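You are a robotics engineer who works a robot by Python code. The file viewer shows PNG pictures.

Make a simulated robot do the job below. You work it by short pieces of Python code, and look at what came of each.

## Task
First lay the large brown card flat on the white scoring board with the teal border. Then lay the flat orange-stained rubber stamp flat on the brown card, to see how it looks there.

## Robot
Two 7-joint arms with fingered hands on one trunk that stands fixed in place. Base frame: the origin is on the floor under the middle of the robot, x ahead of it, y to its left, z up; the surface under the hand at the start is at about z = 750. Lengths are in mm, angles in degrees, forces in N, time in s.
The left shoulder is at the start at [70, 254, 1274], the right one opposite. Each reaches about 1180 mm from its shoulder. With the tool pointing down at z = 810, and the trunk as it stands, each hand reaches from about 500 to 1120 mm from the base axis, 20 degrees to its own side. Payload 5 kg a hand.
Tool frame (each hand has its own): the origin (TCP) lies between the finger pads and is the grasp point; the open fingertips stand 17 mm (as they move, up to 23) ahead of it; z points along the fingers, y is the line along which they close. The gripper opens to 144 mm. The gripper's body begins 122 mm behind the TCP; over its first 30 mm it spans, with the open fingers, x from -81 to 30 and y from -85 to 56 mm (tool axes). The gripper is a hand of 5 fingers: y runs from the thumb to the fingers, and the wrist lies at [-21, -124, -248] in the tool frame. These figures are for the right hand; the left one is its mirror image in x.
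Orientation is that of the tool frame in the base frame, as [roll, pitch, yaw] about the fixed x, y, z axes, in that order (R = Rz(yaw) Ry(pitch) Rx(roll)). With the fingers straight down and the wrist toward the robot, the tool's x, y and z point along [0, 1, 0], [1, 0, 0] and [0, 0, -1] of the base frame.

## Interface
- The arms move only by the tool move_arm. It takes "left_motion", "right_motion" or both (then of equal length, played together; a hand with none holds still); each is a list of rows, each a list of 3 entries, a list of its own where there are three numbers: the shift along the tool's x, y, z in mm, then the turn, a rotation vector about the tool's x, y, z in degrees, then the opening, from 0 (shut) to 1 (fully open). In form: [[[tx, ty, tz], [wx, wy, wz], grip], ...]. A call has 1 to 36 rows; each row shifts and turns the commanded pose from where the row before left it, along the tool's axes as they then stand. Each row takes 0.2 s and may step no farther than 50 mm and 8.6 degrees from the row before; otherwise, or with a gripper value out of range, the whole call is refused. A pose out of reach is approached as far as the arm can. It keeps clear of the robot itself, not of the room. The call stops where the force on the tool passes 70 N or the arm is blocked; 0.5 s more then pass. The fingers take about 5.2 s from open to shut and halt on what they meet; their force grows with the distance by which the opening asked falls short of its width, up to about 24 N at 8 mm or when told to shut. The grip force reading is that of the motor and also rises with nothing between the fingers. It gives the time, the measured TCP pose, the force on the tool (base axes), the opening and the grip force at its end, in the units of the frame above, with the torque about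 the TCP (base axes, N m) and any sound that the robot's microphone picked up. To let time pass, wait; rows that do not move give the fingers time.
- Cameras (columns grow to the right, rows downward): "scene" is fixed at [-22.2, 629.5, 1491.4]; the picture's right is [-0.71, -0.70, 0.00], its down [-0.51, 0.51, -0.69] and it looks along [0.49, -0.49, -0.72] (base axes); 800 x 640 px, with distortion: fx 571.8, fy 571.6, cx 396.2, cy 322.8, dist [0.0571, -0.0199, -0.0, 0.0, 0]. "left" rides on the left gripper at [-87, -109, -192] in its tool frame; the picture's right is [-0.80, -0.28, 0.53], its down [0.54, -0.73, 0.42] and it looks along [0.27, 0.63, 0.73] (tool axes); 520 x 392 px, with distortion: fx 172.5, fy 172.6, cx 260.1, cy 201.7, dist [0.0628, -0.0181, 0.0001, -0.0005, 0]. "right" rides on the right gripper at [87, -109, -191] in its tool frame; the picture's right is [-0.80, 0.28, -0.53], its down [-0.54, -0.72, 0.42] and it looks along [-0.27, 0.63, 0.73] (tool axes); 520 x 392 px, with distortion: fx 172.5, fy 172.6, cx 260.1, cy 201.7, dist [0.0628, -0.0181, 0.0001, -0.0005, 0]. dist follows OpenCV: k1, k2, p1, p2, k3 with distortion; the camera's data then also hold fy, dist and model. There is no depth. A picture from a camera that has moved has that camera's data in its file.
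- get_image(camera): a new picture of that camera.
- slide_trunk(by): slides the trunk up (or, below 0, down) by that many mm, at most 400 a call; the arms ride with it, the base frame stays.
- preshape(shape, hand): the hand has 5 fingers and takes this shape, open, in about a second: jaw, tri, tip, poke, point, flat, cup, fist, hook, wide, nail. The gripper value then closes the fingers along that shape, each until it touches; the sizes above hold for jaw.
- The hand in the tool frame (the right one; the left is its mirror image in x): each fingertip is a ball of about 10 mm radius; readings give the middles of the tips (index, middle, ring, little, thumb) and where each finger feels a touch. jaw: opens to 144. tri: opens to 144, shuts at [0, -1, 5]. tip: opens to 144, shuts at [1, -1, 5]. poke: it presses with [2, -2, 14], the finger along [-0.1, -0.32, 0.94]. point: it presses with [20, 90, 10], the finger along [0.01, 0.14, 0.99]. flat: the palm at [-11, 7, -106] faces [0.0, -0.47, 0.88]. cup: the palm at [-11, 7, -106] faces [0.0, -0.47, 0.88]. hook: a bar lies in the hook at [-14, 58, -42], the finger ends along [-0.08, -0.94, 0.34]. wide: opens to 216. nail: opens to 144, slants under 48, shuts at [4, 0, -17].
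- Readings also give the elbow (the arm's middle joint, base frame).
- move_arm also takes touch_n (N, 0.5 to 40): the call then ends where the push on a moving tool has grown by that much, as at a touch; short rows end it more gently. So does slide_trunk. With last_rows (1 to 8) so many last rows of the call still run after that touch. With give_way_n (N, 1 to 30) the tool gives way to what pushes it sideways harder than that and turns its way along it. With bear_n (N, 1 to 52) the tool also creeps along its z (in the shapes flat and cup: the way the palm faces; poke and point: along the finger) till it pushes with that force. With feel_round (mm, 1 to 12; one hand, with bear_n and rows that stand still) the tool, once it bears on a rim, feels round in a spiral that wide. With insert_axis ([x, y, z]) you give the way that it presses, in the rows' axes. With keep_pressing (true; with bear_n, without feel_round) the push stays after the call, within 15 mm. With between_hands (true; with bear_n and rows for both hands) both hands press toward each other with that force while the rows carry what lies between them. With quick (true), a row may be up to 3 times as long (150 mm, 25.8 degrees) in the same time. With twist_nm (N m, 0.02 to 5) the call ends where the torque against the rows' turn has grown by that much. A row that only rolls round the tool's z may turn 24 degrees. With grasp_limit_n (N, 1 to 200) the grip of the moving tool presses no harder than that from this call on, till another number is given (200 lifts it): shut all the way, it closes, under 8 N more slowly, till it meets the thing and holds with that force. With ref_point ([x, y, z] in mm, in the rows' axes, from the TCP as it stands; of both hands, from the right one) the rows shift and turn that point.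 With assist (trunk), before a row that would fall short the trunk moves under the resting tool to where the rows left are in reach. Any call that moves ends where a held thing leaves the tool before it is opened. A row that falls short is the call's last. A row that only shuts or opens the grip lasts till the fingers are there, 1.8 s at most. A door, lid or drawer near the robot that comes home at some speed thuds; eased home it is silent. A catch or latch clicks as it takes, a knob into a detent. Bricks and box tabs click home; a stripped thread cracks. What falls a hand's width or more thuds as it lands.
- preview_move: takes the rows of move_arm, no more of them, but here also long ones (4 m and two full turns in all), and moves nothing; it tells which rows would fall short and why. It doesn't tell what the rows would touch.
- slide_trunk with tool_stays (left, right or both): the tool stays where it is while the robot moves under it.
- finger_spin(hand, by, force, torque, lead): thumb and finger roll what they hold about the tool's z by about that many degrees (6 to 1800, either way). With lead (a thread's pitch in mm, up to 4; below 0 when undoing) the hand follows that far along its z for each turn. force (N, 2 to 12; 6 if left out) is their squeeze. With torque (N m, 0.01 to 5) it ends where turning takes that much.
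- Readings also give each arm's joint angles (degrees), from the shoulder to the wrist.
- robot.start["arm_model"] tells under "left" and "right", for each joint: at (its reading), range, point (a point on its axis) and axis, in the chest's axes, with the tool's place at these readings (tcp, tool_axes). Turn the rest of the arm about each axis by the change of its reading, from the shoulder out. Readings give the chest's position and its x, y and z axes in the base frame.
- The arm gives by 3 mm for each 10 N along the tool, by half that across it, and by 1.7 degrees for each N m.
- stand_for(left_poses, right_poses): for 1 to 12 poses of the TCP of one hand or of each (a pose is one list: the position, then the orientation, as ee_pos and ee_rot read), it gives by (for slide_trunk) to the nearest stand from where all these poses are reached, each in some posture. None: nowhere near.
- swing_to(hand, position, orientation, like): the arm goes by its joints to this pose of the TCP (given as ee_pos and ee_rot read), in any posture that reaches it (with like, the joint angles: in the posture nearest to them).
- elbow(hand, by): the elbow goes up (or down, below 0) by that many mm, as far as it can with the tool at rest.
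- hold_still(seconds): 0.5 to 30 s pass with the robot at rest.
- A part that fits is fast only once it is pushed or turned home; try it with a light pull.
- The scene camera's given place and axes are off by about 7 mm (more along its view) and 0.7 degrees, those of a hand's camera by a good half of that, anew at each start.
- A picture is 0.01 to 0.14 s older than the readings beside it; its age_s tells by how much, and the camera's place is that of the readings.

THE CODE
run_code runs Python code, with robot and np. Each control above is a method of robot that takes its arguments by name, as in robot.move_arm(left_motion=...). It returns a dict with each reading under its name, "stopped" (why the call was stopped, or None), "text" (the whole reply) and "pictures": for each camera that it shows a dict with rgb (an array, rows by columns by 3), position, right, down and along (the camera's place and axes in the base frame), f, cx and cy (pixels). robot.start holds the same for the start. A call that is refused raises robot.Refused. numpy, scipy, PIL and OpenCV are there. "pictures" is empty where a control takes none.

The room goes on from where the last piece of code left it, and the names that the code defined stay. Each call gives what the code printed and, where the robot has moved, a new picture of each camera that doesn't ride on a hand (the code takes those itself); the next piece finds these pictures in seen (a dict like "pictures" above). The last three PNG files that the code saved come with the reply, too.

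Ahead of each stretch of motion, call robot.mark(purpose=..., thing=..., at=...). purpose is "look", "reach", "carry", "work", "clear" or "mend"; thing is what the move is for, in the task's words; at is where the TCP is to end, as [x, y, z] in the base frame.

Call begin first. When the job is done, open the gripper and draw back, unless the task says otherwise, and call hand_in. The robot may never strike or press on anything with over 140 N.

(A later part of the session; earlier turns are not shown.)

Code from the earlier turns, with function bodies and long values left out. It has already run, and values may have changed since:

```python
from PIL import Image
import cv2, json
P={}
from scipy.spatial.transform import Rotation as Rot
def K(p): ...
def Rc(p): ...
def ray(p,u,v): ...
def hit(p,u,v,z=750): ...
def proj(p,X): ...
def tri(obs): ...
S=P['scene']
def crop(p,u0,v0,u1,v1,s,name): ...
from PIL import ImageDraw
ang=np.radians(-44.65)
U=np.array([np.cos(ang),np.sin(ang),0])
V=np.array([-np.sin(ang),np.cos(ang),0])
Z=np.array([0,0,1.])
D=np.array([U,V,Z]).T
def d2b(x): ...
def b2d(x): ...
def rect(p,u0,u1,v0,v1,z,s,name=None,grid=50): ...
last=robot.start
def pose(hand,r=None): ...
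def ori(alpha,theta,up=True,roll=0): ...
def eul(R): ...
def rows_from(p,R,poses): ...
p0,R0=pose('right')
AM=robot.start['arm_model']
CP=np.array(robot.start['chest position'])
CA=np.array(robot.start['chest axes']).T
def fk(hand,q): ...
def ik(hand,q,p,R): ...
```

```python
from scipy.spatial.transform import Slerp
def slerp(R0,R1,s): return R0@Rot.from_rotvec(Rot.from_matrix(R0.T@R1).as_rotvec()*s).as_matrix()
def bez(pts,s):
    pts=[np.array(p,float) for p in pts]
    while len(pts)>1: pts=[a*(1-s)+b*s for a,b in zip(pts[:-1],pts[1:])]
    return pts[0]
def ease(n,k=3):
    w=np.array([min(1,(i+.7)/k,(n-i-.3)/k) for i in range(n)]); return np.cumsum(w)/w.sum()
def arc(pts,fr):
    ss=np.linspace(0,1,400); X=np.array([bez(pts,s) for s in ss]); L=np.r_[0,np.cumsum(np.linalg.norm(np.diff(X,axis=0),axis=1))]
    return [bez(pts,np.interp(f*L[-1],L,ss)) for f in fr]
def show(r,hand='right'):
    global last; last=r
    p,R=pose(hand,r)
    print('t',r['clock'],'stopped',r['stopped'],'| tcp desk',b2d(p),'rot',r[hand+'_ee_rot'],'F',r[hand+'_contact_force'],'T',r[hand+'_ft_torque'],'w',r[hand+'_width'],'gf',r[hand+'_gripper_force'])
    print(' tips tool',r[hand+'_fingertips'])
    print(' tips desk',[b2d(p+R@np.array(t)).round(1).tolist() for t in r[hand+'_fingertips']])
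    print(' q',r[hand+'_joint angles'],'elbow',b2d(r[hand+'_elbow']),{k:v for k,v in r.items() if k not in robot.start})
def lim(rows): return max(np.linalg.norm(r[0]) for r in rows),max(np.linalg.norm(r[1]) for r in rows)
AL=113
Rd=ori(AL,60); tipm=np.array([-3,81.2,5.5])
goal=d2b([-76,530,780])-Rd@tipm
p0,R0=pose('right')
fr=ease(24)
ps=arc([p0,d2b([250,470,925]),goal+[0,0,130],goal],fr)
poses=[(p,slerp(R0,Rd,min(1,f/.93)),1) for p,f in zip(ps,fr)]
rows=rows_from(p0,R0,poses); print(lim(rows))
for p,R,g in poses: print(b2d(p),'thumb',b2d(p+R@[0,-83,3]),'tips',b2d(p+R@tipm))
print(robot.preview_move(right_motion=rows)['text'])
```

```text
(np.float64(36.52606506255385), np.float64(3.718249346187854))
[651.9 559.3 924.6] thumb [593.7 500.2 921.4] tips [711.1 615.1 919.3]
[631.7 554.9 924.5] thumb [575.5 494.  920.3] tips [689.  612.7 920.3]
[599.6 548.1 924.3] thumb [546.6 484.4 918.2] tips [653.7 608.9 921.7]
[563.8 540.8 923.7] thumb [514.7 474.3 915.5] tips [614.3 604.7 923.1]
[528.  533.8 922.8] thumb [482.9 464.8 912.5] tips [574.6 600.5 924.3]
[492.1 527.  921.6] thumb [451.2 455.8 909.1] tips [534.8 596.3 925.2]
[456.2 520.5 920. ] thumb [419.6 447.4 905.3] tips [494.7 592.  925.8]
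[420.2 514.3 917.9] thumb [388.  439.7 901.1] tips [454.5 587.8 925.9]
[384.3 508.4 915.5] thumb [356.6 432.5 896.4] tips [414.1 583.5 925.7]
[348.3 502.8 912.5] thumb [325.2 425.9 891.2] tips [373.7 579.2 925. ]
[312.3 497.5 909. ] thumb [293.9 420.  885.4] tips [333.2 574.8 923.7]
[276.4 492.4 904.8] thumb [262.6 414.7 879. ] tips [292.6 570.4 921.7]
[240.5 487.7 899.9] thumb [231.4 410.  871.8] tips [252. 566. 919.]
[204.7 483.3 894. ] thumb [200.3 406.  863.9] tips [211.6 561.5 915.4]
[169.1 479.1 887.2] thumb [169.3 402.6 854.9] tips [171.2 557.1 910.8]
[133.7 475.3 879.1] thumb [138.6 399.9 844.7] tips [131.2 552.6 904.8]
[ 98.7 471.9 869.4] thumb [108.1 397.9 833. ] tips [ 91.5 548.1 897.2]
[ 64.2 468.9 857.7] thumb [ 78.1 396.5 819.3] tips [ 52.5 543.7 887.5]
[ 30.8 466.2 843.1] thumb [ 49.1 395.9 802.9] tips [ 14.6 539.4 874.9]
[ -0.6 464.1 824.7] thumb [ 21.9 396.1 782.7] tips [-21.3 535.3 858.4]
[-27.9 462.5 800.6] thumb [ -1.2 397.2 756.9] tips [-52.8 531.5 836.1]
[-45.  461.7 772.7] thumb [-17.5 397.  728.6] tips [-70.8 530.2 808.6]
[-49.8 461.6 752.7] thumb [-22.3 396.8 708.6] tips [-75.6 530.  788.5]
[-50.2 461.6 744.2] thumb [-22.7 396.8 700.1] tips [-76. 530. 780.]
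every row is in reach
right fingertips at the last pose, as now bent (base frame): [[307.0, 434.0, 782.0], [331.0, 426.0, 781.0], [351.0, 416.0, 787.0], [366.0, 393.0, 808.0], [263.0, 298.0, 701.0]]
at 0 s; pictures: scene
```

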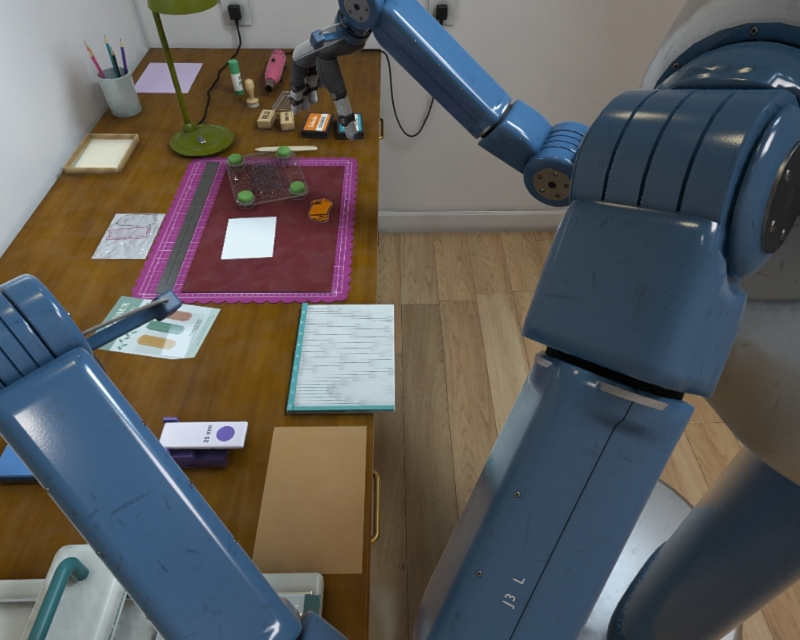

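```python
robot.mark(purpose='reach',thing='large brown card',at=(goal-[0,0,20]).tolist())
r=robot.preshape(shape='tri',hand='right'); show(r)
r=robot.move_arm(right_motion=rows); show(r); print(r['text']); print(r['pictures'].keys())
def snap(cams=('left','right'),save=True):
    out={}
    for c in cams:
        p=robot.get_image(camera=c)['pictures'][c]; out[c]=p
        if save:
            im=Image.fromarray(p['rgb']); im.resize((im.width*2,im.height*2),Image.LANCZOS).save(c+'.png')
    return out
P1=snap()
rect(P1['right'],-250,350,380,700,750,2.5,'a.png')
```

```text
t 0.9 stopped None | tcp desk [660.2 560.5 924.5] rot [-179.8, 0.2, 90.0] F [-0.3, 0.0, 0.2] T [-0.01, -0.02, 0.02] w 143.2 gf 0.1
 tips tool [[11.6, 81.0, 5.3], [-12.9, 82.5, 5.8], [-35.7, -10.6, -75.4], [-51.9, -13.4, -79.0], [0.1, -83.4, 3.1]]
 tips desk [[709.7, 625.7, 918.9], [728.0, 609.3, 918.5], [677.7, 528.1, 1000.1], [687.1, 514.6, 1003.7], [600.8, 502.0, 921.7]]
 q [40.8, -1.2, -19.4, 88.9, 0.0, -92.7, 19.4] elbow [447.4 118.  942.2] {}
t 6.7 stopped None | tcp desk [-51.9 462.3 743.8] rot [149.9, -0.1, 158.5] F [-0.2, -0.6, 0.4] T [-0.02, 0.03, 0.01] w 143.1 gf 0.1
 tips tool [[11.7, 80.2, 5.5], [-12.1, 82.2, 5.9], [-35.0, -10.1, -77.9], [-51.2, -11.5, -87.2], [0.1, -83.4, 3.1]]
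 tips desk [[-91.0, 524.1, 779.3], [-69.8, 535.2, 779.9], [-0.8, 432.2, 806.1], [16.4, 433.2, 813.4], [-24.3, 397.4, 699.3]]
 q [11.6, 7.9, -80.6, 111.7, -8.8, -40.9, 23.0] elbow [321.2 -83.4 817.7] {"right joints allow a turn about the tool's z of": [30.0, -90.0]}
clock: 6.7
left_ee_pos: [495.1, 603.6, 927.7]
left_ee_rot: [-179.9, 0.1, 90.1]
left_contact_force: [0.1, -0.1, -0.1]
left_ft_torque: [-0.01, 0.01, 0.01]
left_width: 143.5
left_gripper_force: 0.0
left_shape: jaw
left_fingertips: [[-9.2, 80.7, 4.8], [15.9, 82.5, 6.3], [38.2, 83.1, -0.2], [61.4, 80.4, -25.9], [0.8, -83.4, 2.5]]
left_joint angles: [-16.1, 41.9, 40.7, 124.4, 55.6, -88.1, -1.2]
left_elbow: [3.3, 585.2, 945.5]
right_ee_pos: [288.0, 365.4, 743.8]
right_ee_rot: [149.9, -0.1, 158.5]
right_contact_force: [-0.2, -0.6, 0.4]
right_ft_torque: [-0.02, 0.03, 0.01]
right_width: 143.1
right_gripper_force: 0.1
right_shape: tri
right_fingertips: [[11.7, 80.2, 5.5], [-12.1, 82.2, 5.9], [-35.0, -10.1, -77.9], [-51.2, -11.5, -87.2], [0.1, -83.4, 3.1]]
right_joint angles: [11.6, 7.9, -80.6, 111.7, -8.8, -40.9, 23.0]
right_elbow: [169.9, -285.1, 817.7]
right joints allow a turn about the tool's z of: [30.0, -90.0]
trunk travel left (down, up): [-371.0, 569.0]
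chest position: [3.9, 2.9, 1273.5]
chest axes: [[1.0, 0.0, -0.0023], [0.0, 1.0, -0.003], [0.0023, 0.003, 1.0]]
dict_keys([])
at 7 s; pictures: scene, left.png, right.png, a.png
```

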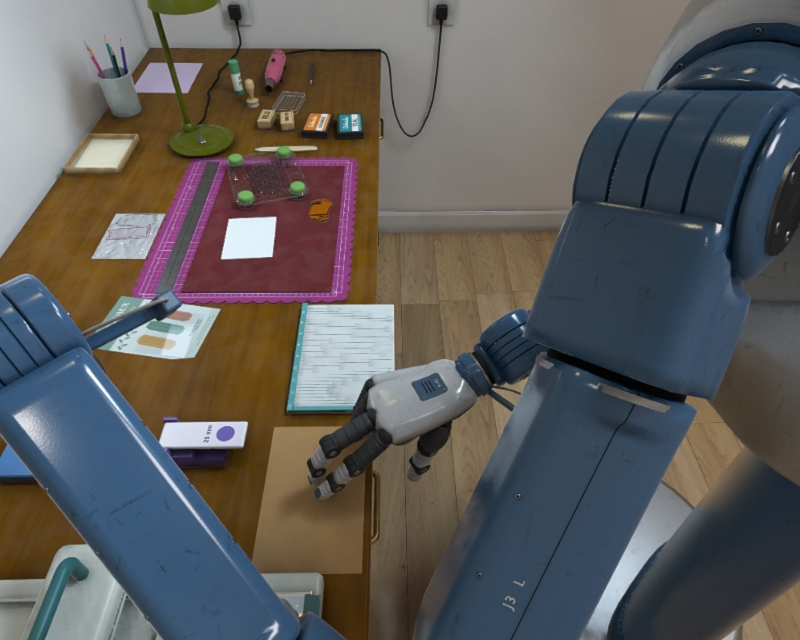

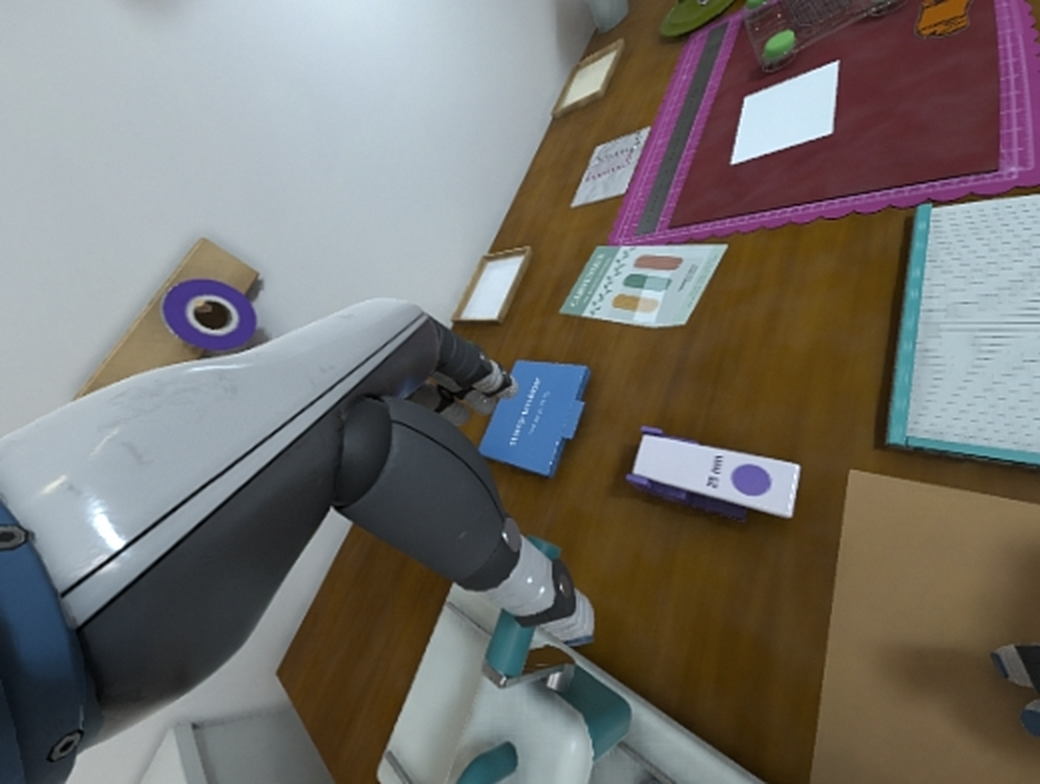

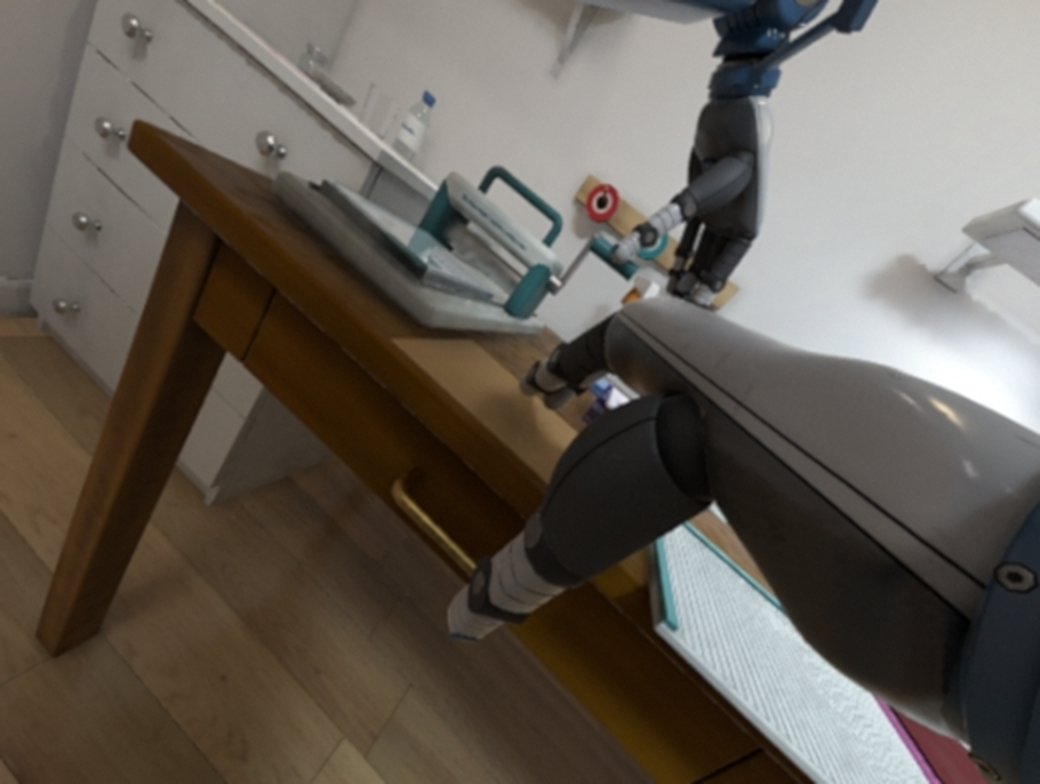

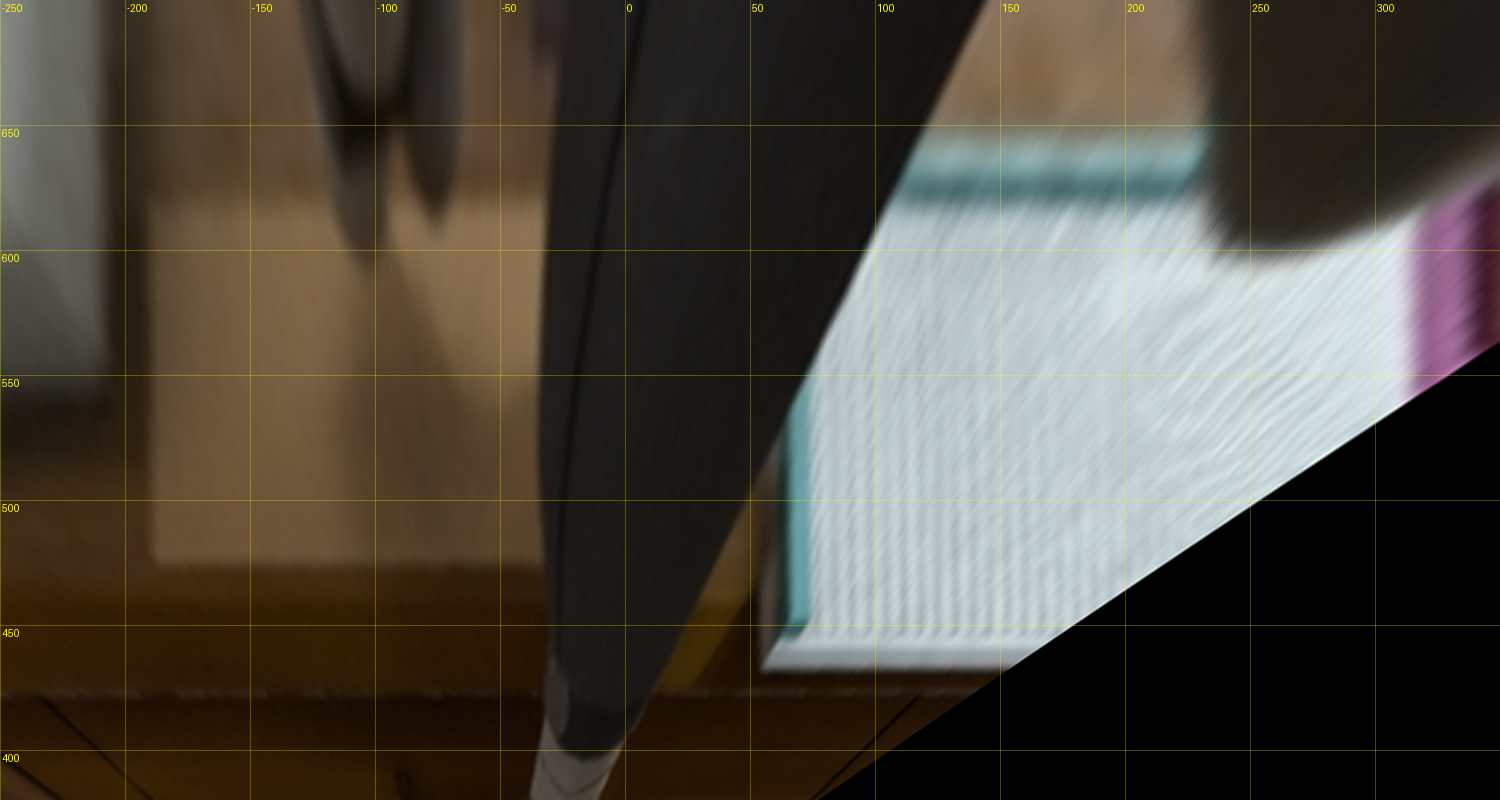

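```python
p0,R0=pose('right'); tipm=np.mean(last['right_fingertips'][:2],axis=0)
t0=p0+R0@tipm; Rd=ori(AL,70)
t1=d2b([-77,530,764])
poses=[]
for f in [.3,.6,.85,1]:
    R=slerp(R0,Rd,f); poses.append((t0+(t1-t0)*f-R@tipm,R,1))
for k in range(1,9): poses.append((t1-[0,0,k]-Rd@tipm,Rd,1))
robot.mark(purpose='reach',thing='large brown card',at=poses[7][0].tolist())
r=robot.move_arm(right_motion=rows_from(p0,R0,poses),touch_n=2); show(r); print(r['text'].split('right_ee_pos')[1])
P2=snap(('right',))
```

```text
t 9.6 stopped None | tcp desk [-44.1 455.2 737.4] rot [159.7, 0.2, 158.0] F [0.0, 0.0, 0.1] T [0.06, -0.06, -0.03] w 144.2 gf 0.0
 tips tool [[11.8, 82.4, 5.0], [-12.1, 82.2, 5.9], [-35.0, -10.1, -77.9], [-51.2, -11.5, -87.2], [0.1, -83.4, 3.1]]
 tips desk [[-85.5, 523.5, 761.3], [-63.5, 532.8, 760.4], [2.0, 434.9, 807.1], [18.7, 436.9, 815.4], [-14.4, 384.0, 705.6]]
 q [14.2, 5.2, -81.1, 112.2, -3.2, -54.0, 21.0] elbow [320.5 -50.5 820. ] {'right_touch': [None, [-12.9, 82.6, 16.5], None, None, None], "right joints allow a turn about the tool's z of": [40.0, -130.0]}
: [288.5, 354.8, 737.4]
right_ee_rot: [159.7, 0.2, 158.0]
right_contact_force: [0.0, 0.0, 0.1]
right_ft_torque: [0.06, -0.06, -0.03]
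right_width: 144.2
right_gripper_force: 0.0
right_shape: tri
right_fingertips: [[11.8, 82.4, 5.0], [-12.1, 82.2, 5.9], [-35.0, -10.1, -77.9], [-51.2, -11.5, -87.2], [0.1, -83.4, 3.1]]
right_touch: [-, [-12.9, 82.6, 16.5], -, -, -]
right_joint angles: [14.2, 5.2, -81.1, 112.2, -3.2, -54.0, 21.0]
right_elbow: [192.5, -261.2, 820.0]
right joints allow a turn about the tool's z of: [40.0, -130.0]
trunk travel left (down, up): [-371.0, 569.0]
chest position: [4.0, 2.9, 1273.5]
chest axes: [[1.0, 0.0, -0.0023], [0.0, 1.0, -0.0031], [0.0023, 0.0031, 1.0]]
at 10 s; pictures: scene, right.png
```

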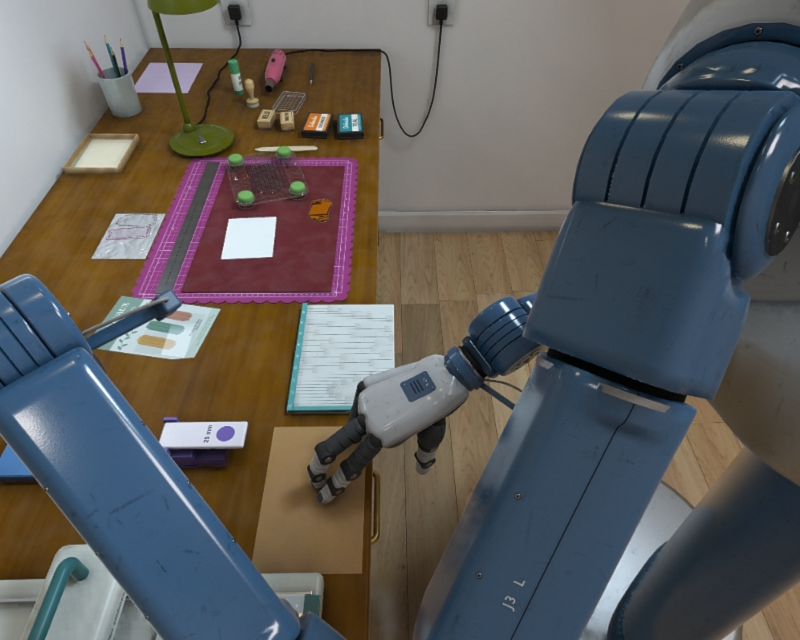

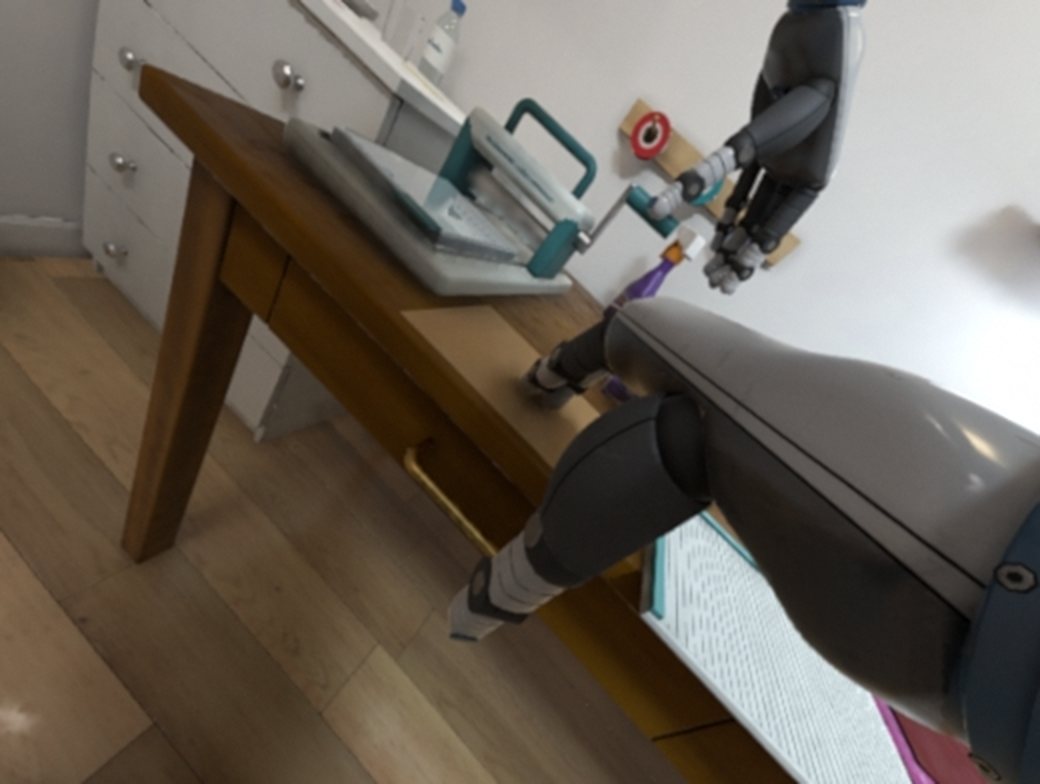

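```python
print(last['text'].split('left_ee_pos')[0])
def msg(r): print(r['text'].split('clock:')[0], r['text'].split('chest axes')[1].split('\n',1)[1:])
p0,R0=pose('right')
poses=[(p0,R0,1)]*3+[(p0-V*52*f,R0,1) for f in ease(9)]
robot.mark(purpose='work',thing='large brown card',at=poses[-1][0].tolist())
r=robot.move_arm(right_motion=rows_from(p0,R0,poses),bear_n=4); show(r); msg(r)
P3=snap(('right',)); P3.update(snap(('scene',),False))
rect(P3['scene'],-250,350,350,700,750,2.5,'a.png')
```

```text
clock: 9.6

t 12.5 stopped None | tcp desk [-46.7 408.1 733.7] rot [158.3, 0.3, 157.9] F [1.8, 2.0, 8.2] T [0.62, -0.34, -0.07] w 142.6 gf 0.0
 tips tool [[11.5, 84.0, 4.9], [-12.7, 84.5, 5.1], [-35.0, -10.1, -77.9], [-51.2, -11.5, -87.2], [0.1, -83.4, 3.1]]
 tips desk [[-88.0, 477.4, 760.1], [-65.9, 487.1, 760.3], [-0.0, 386.1, 802.5], [16.7, 387.9, 810.7], [-17.3, 337.6, 700.0]]
 q [10.2, 9.6, -82.3, 117.0, -7.7, -52.6, 21.7] elbow [ 319.4 -100.2  813.6] {'right_touch': [[12.4, 80.0, 12.7], [-12.4, 87.2, 16.1], None, None, None], "right joints allow a turn about the tool's z of": [40.0, -140.0]}
 []
at 12 s; pictures: scene, right.png, a.png
```

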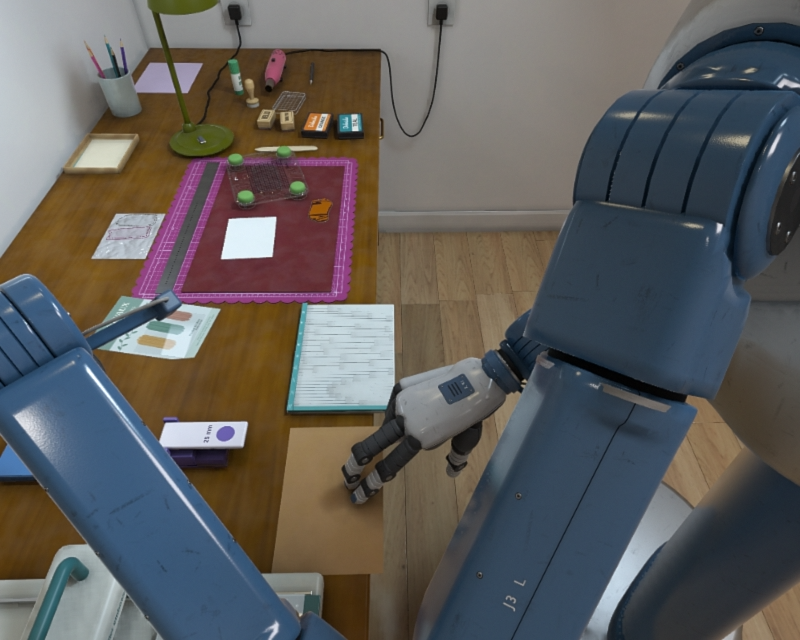

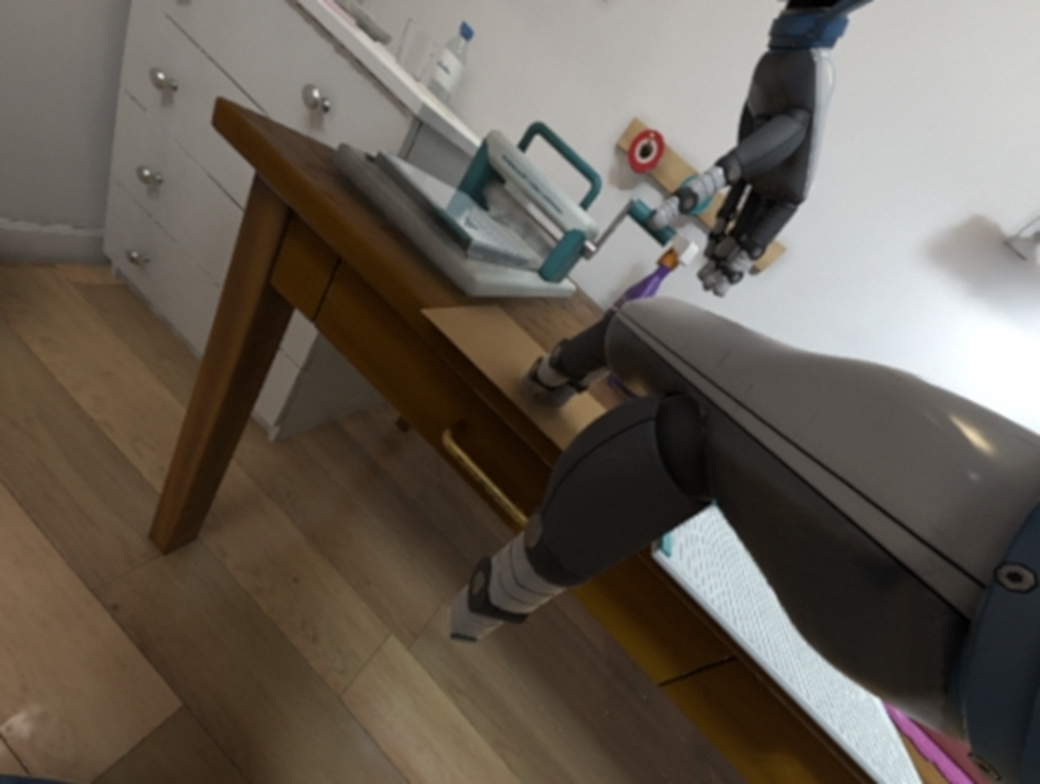

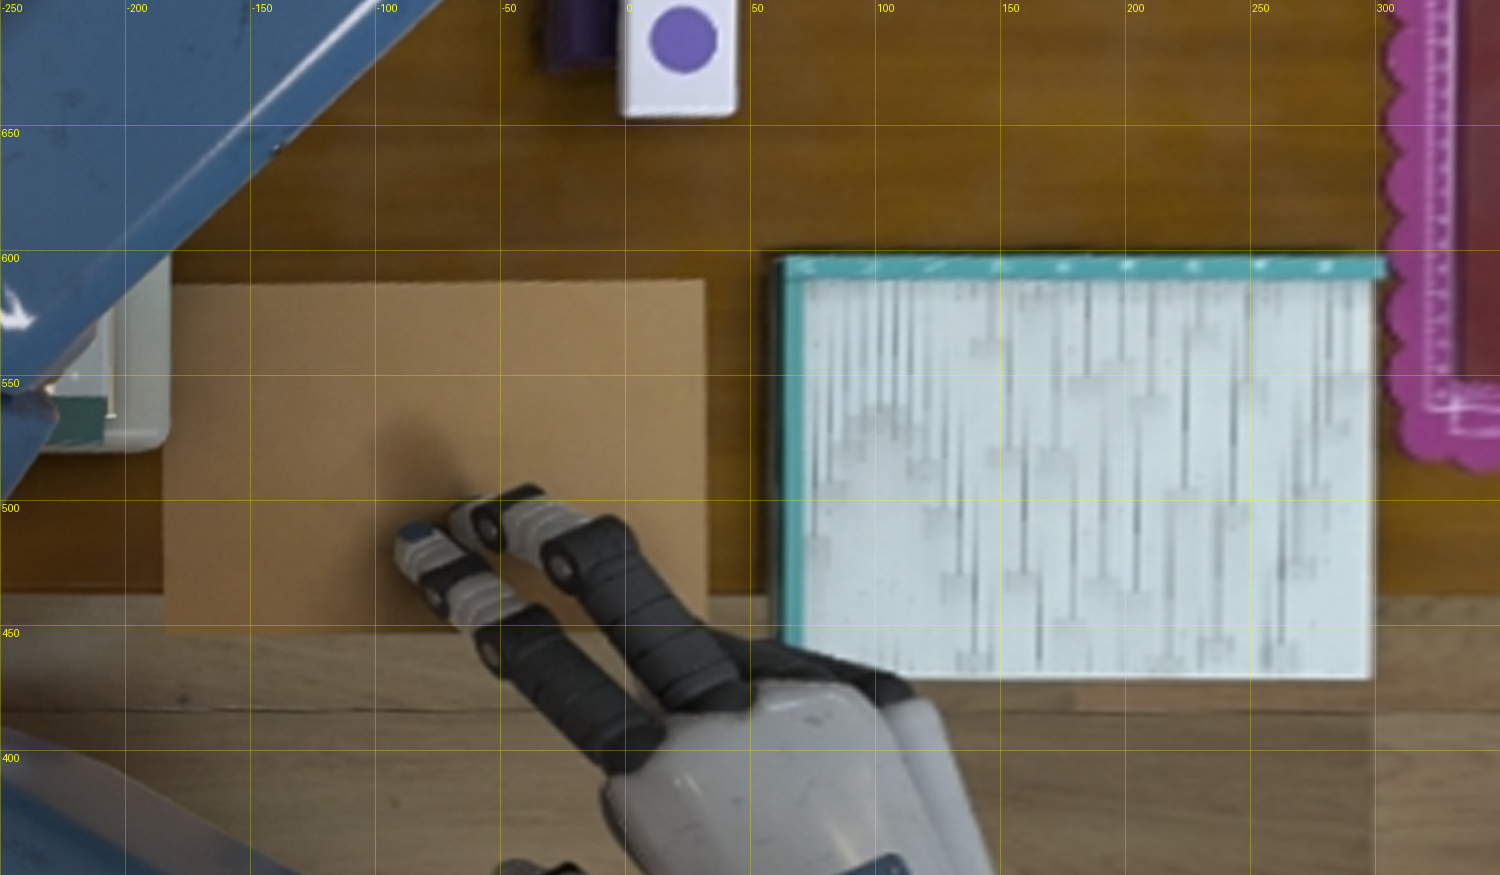

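```python
p0,R0=pose('right')
offs=[[0,0,8],[0,2,15],[0,17,18],[0,33,16],[0,38,10],[0,38,5],[0,38,2],[0,38,2],[0,38,2]]
poses=[(p0+d2b(o),R0,1) for o in offs]
robot.mark(purpose='mend',thing='large brown card',at=poses[-1][0].tolist())
r=robot.move_arm(right_motion=rows_from(p0,R0,poses)); show(r); msg(r)
P3=snap(('scene',),False)
rect(P3['scene'],-250,350,350,700,750,2.5,'a.png')
```

```text
t 14.7 stopped None | tcp desk [-46.6 445.8 733.4] rot [159.0, 0.2, 158.5] F [-1.7, -0.7, 6.8] T [0.5, -0.29, 0.1] w 142.3 gf 0.0
 tips tool [[12.1, 81.9, 4.9], [-11.8, 83.8, 5.9], [-35.0, -10.1, -77.9], [-51.2, -11.5, -87.2], [0.1, -83.4, 3.1]]
 tips desk [[-88.6, 512.9, 758.1], [-67.5, 524.3, 758.0], [0.0, 425.1, 802.6], [16.7, 427.2, 810.9], [-16.4, 375.2, 700.6]]
 q [12.9, 6.1, -81.0, 112.9, -3.8, -52.7, 20.2] elbow [314.5 -66.3 818.5] {'left_mean force': [0.0, 0.01, -0.15], 'right_mean force': [-1.48, -1.57, 6.35], 'right_touch': [[12.1, 78.9, 13.2], [-11.8, 86.2, 16.1], None, None, None], "right joints allow a turn about the tool's z of": [40.0, -140.0]}
 []
at 15 s; pictures: scene, a.png
```

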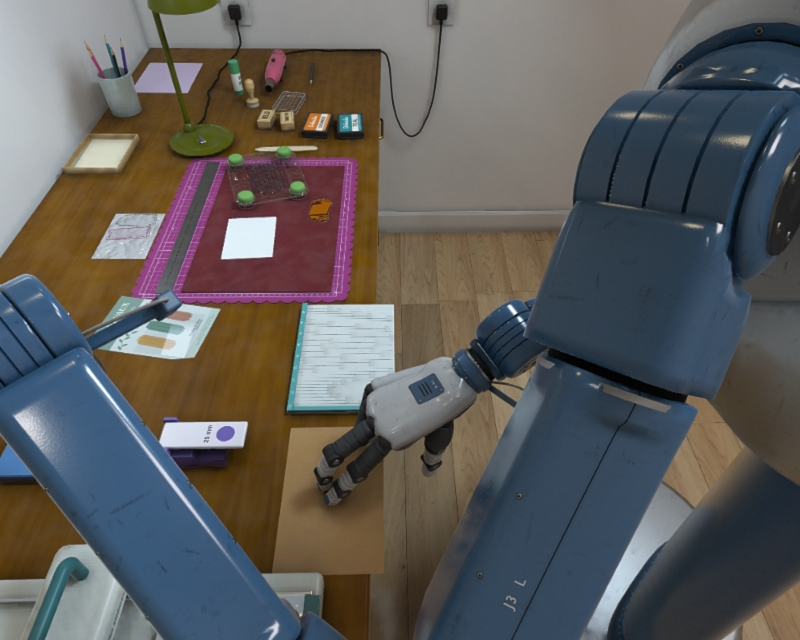

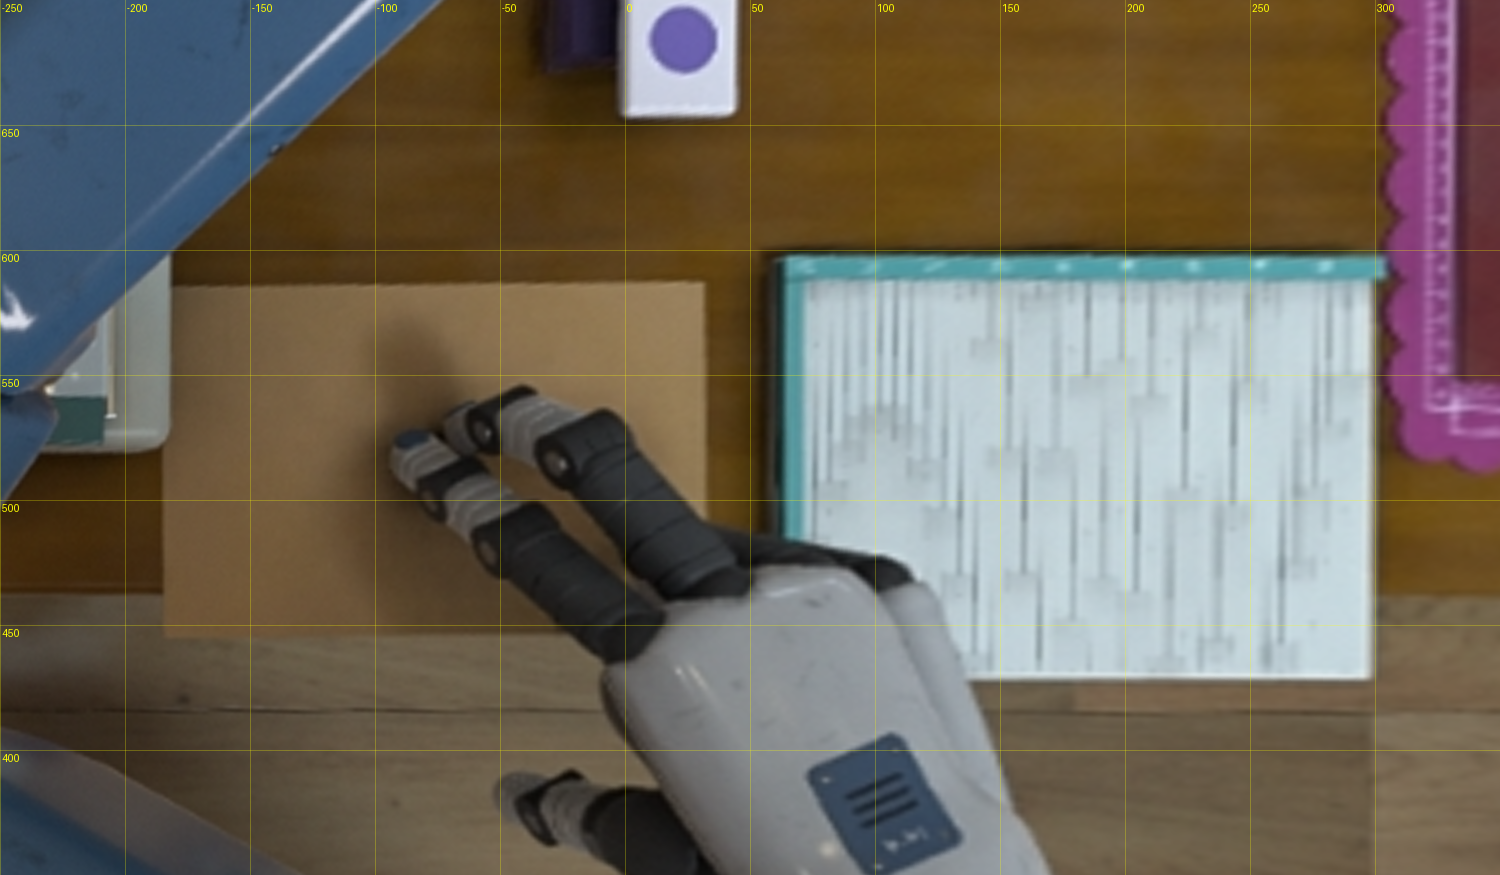

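```python
p0,R0=pose('right')
poses=[(p0-V*29*f,R0,1) for f in ease(7)]
robot.mark(purpose='work',thing='large brown card',at=poses[-1][0].tolist())
r=robot.move_arm(right_motion=rows_from(p0,R0,poses)); show(r); msg(r)
P3=snap(('scene',),False)
rect(P3['scene'],-250,350,350,700,750,2.5,'a.png')
```

```text
t 16.5 stopped None | tcp desk [-47.  418.7 737. ] rot [158.4, 0.1, 158.3] F [2.4, 3.2, 10.2] T [0.75, -0.27, -0.11] w 142.4 gf 0.0
 tips tool [[11.3, 73.7, 6.5], [-11.9, 78.5, 5.9], [-35.0, -10.1, -77.9], [-51.2, -11.5, -87.2], [0.1, -83.4, 3.1]]
 tips desk [[-85.1, 479.6, 758.1], [-65.4, 492.5, 760.4], [-0.0, 397.2, 805.8], [16.7, 399.2, 813.9], [-17.3, 348.3, 703.4]]
 q [10.7, 8.6, -81.5, 116.2, -6.2, -52.8, 20.6] elbow [320.1 -89.9 815.4] {'right_touch': [[11.1, 72.6, 13.8], [-11.7, 80.8, 17.7], None, None, None], "right joints allow a turn about the tool's z of": [40.0, -140.0]}
 []
at 16 s; pictures: scene, a.png
```

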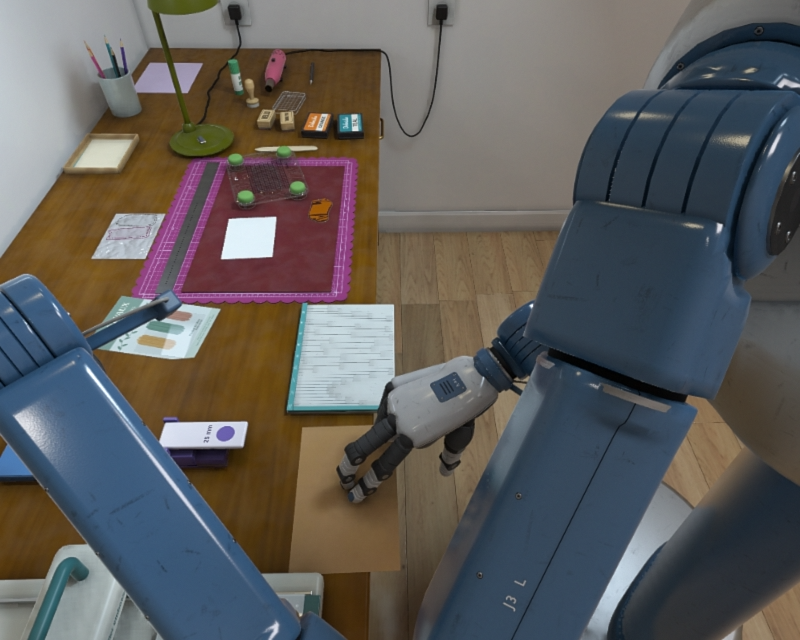

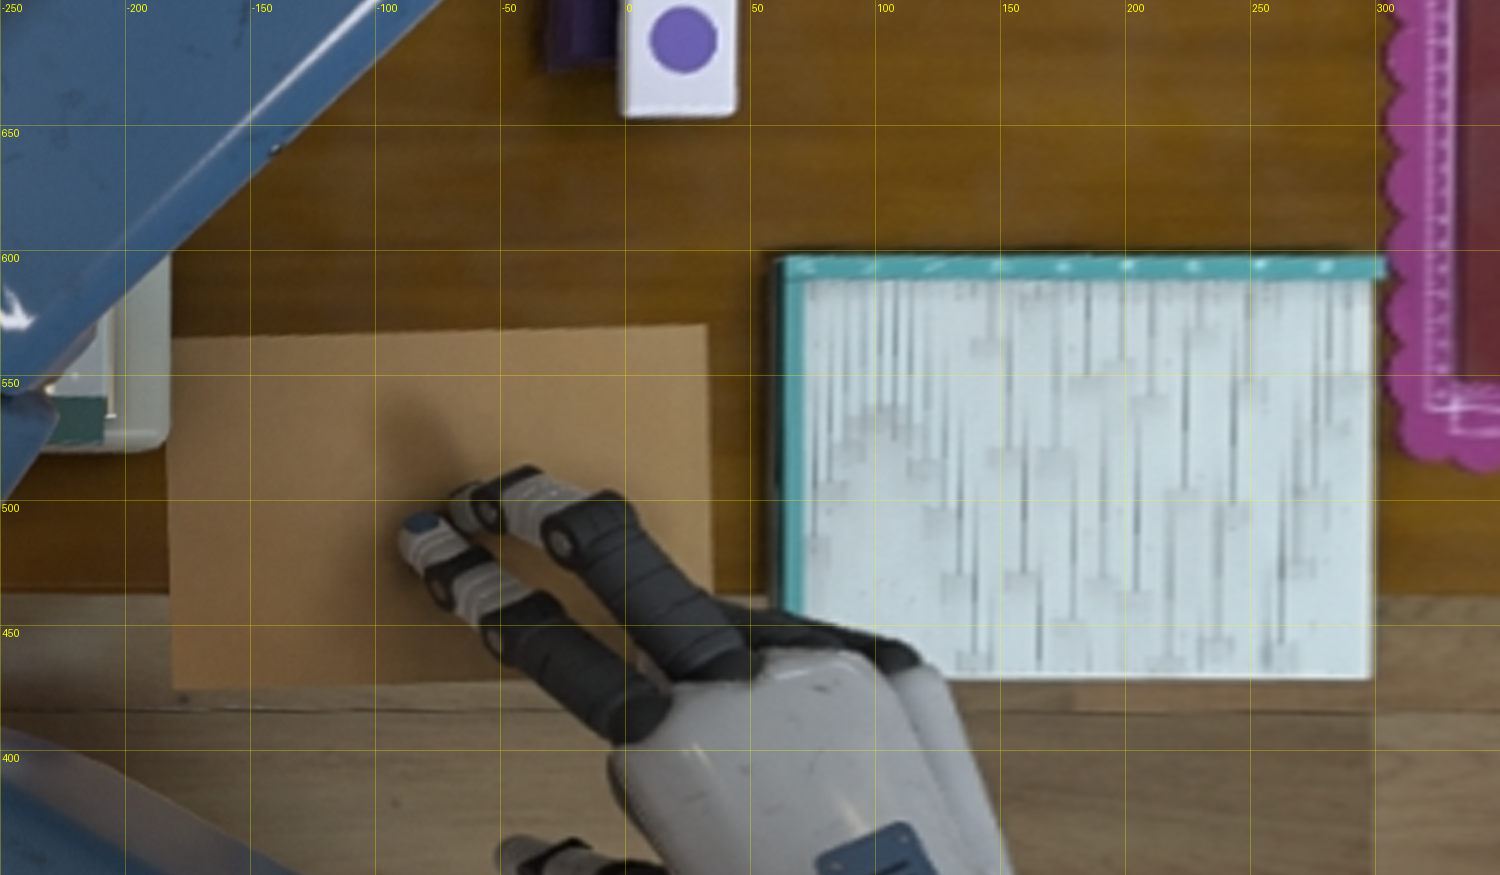

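```python
p0,R0=pose('right')
# commanded pose: a few mm deeper than measured because of the press
pc=d2b([-46,417.5,729]); Rc0=ori(113,70)
AP=105; Rp=ori(AP,0)
poses=[(pc+[0,0,8],Rc0,1),(pc+[0,0,15],slerp(Rc0,Rp,.012),1)]
pre=d2b([-76,428,751])
fr=ease(22)
for i,f in enumerate(fr):
    poses.append((bez([pc+[0,0,15],d2b([-55,414,752]),pre],f),slerp(Rc0,Rp,.012+.988*f),1-.82*(i+1)/22))
rows=rows_from(pc,Rc0,poses); print(lim(rows))
ext=rows_from(pre,Rp,[(d2b([-76,437,751]),Rp,.18),(d2b([-76,437,785]),Rp,0),(d2b([178,403,785]),ori(AP-1.5,0),0),(d2b([178,403,758]),ori(AP-1.5,0),0)])
t=robot.preview_move(right_motion=rows+ext)['text']; print(t)
if 'every row is in reach' in t:
    robot.mark(purpose='reach',thing='large brown card',at=d2b([-76,437,751]).tolist())
    r=robot.move_arm(right_motion=rows); show(r); msg(r); print(eul(Rp))
    P4=snap(('right',)); P4.update(snap(('scene',),False))
    rect(P4['scene'],-250,350,350,700,750,2.5,'a.png')
```

```text
(np.float64(7.999999999999999), np.float64(3.5852008015905996))
every row is in reach
right fingertips at the last pose, as now bent (base frame): [[402.0, 172.0, 833.0], [421.0, 160.0, 838.0], [397.0, 76.0, 749.0], [407.0, 59.0, 747.0], [409.0, 163.0, 676.0]]
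t 22.8 stopped None | tcp desk [-76.  428.  750.3] rot [90.2, 0.2, 150.3] F [0.1, 0.9, -0.3] T [-0.02, 0.0, 0.02] w 27.4 gf 7.9
 tips tool [[11.7, 20.1, 5.7], [-13.0, 20.8, 4.4], [-34.4, -10.5, -80.4], [-53.0, -11.0, -89.3], [0.3, -19.7, 2.7]]
 tips desk [[-88.9, 430.5, 770.3], [-64.7, 435.6, 771.1], [-22.0, 359.2, 740.2], [-1.7, 355.4, 739.8], [-76.9, 430.5, 730.6]]
 q [-11.1, 1.7, -64.3, 75.6, -3.2, 57.9, -8.0] elbow [ 161.  -170.   809.2] {"right joints allow a turn about the tool's z of": [10.0, -170.0]}
 []
[ 90.    0.  150.4]
at 23 s; pictures: scene, right.png, a.png
```

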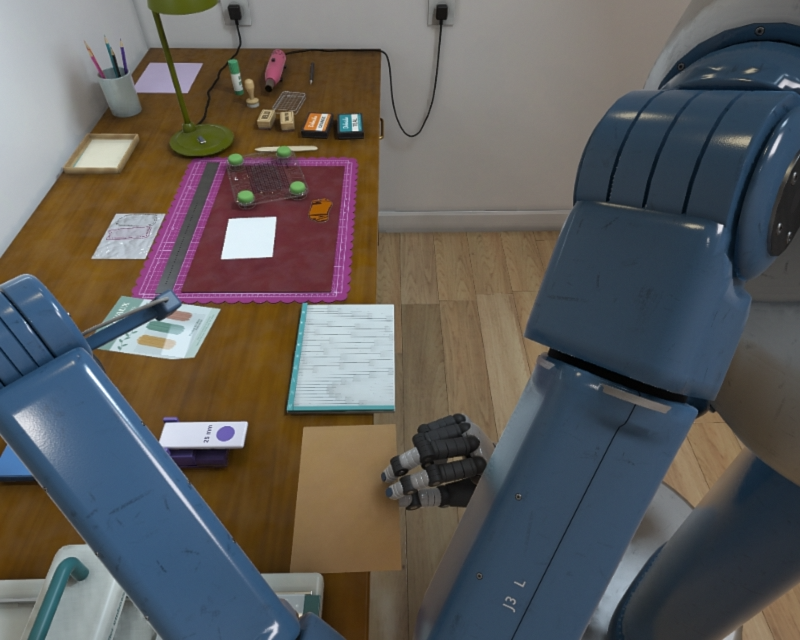

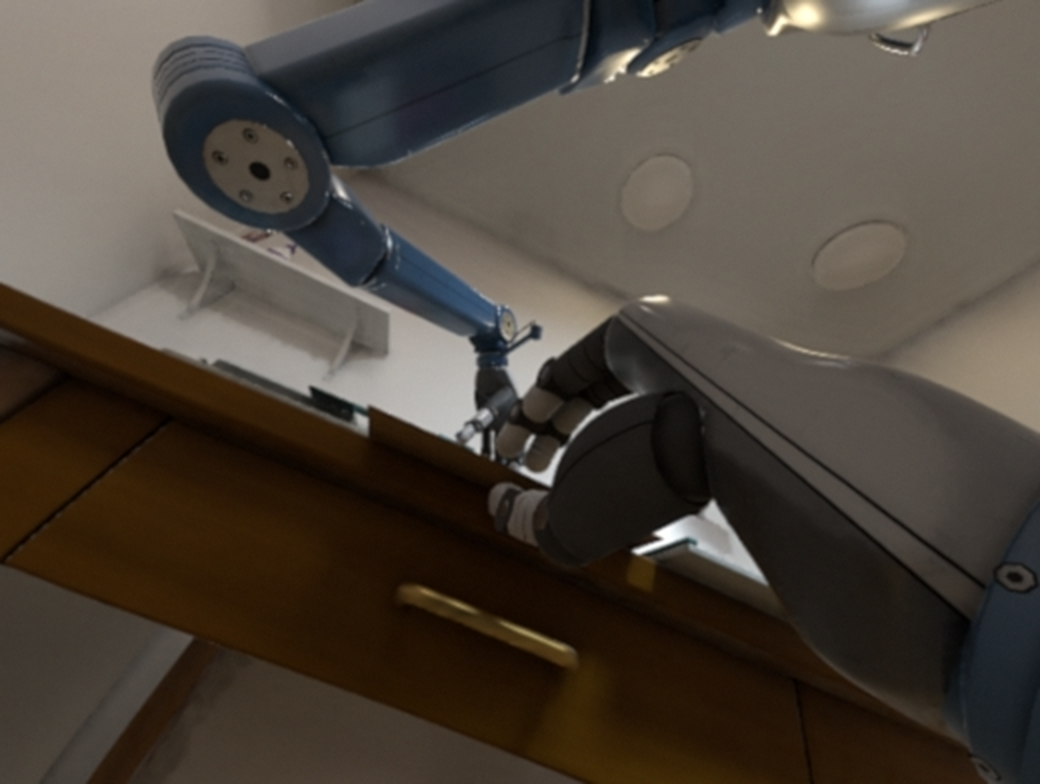

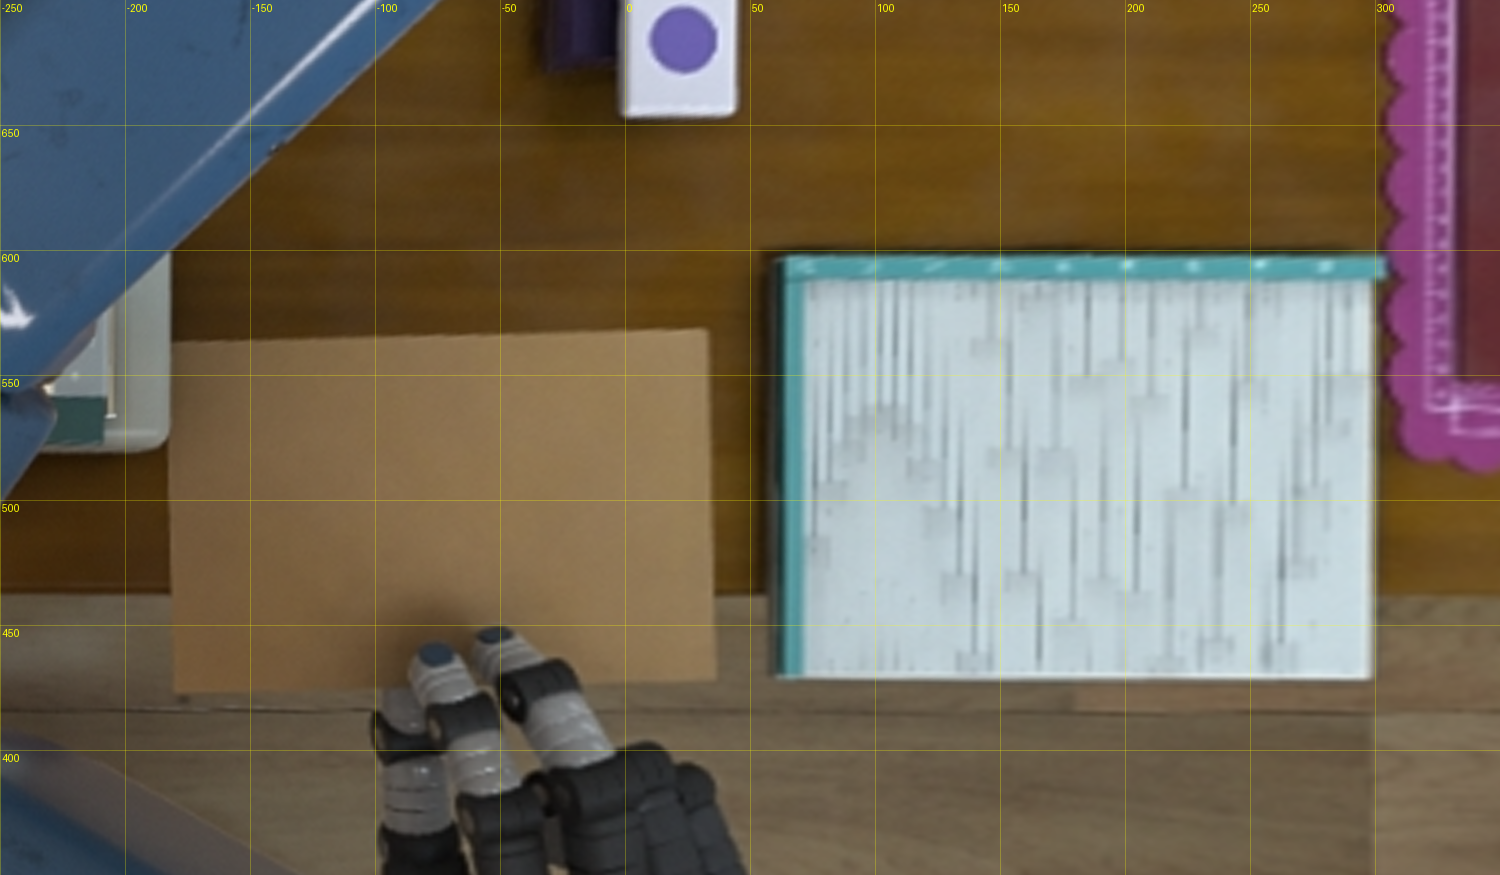

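```python
pc=pre.copy(); gp=d2b([-76,440,751.7])
poses=[(pc+(gp-pc)*f,Rp,g) for f,g in [(.35,.17),(.8,.14),(1,.11),(1,0),(1,0),(1,0),(1,0)]]
robot.mark(purpose='reach',thing='large brown card',at=gp.tolist())
r=robot.move_arm(right_motion=rows_from(pc,Rp,poses),grasp_limit_n=9); show(r); msg(r)
P5=snap(('right',)); P5.update(snap(('scene','left'),False))
rect(P5['scene'],-250,350,350,700,750,2.5,'a.png')
rect(P5['left'],-250,350,350,700,750,2.5,'b.png')
```

```text
t 25.8 stopped None | tcp desk [-77.2 439.1 752.5] rot [90.2, 0.1, 150.2] F [0.4, 0.4, -0.2] T [0.06, 0.0, 0.01] w 0.0 gf 8.7
 tips tool [[12.3, 6.6, 5.7], [-13.6, 5.9, 4.8], [-34.7, -10.0, -88.8], [-52.2, -9.0, -96.5], [0.0, -11.0, 4.5]]
 tips desk [[-90.5, 441.5, 759.1], [-65.3, 447.2, 758.4], [-20.8, 362.1, 742.9], [-1.9, 359.2, 743.9], [-78.3, 443.4, 741.5]]
 q [-10.4, 0.7, -64.2, 74.8, -3.1, 57.6, -7.7] elbow [ 161.9 -159.4  808.2] {'left_mean force': [0.14, 0.06, 0.19], 'right_mean force': [0.14, -0.08, 0.01], 'right_touch': [[11.0, -1.4, 6.3], [-13.0, -2.2, 5.3], None, None, [0.0, -2.2, 4.1]], "right joints allow a turn about the tool's z of": [10.0, -170.0]}
 []
at 26 s; pictures: scene, right.png, a.png, b.png
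```

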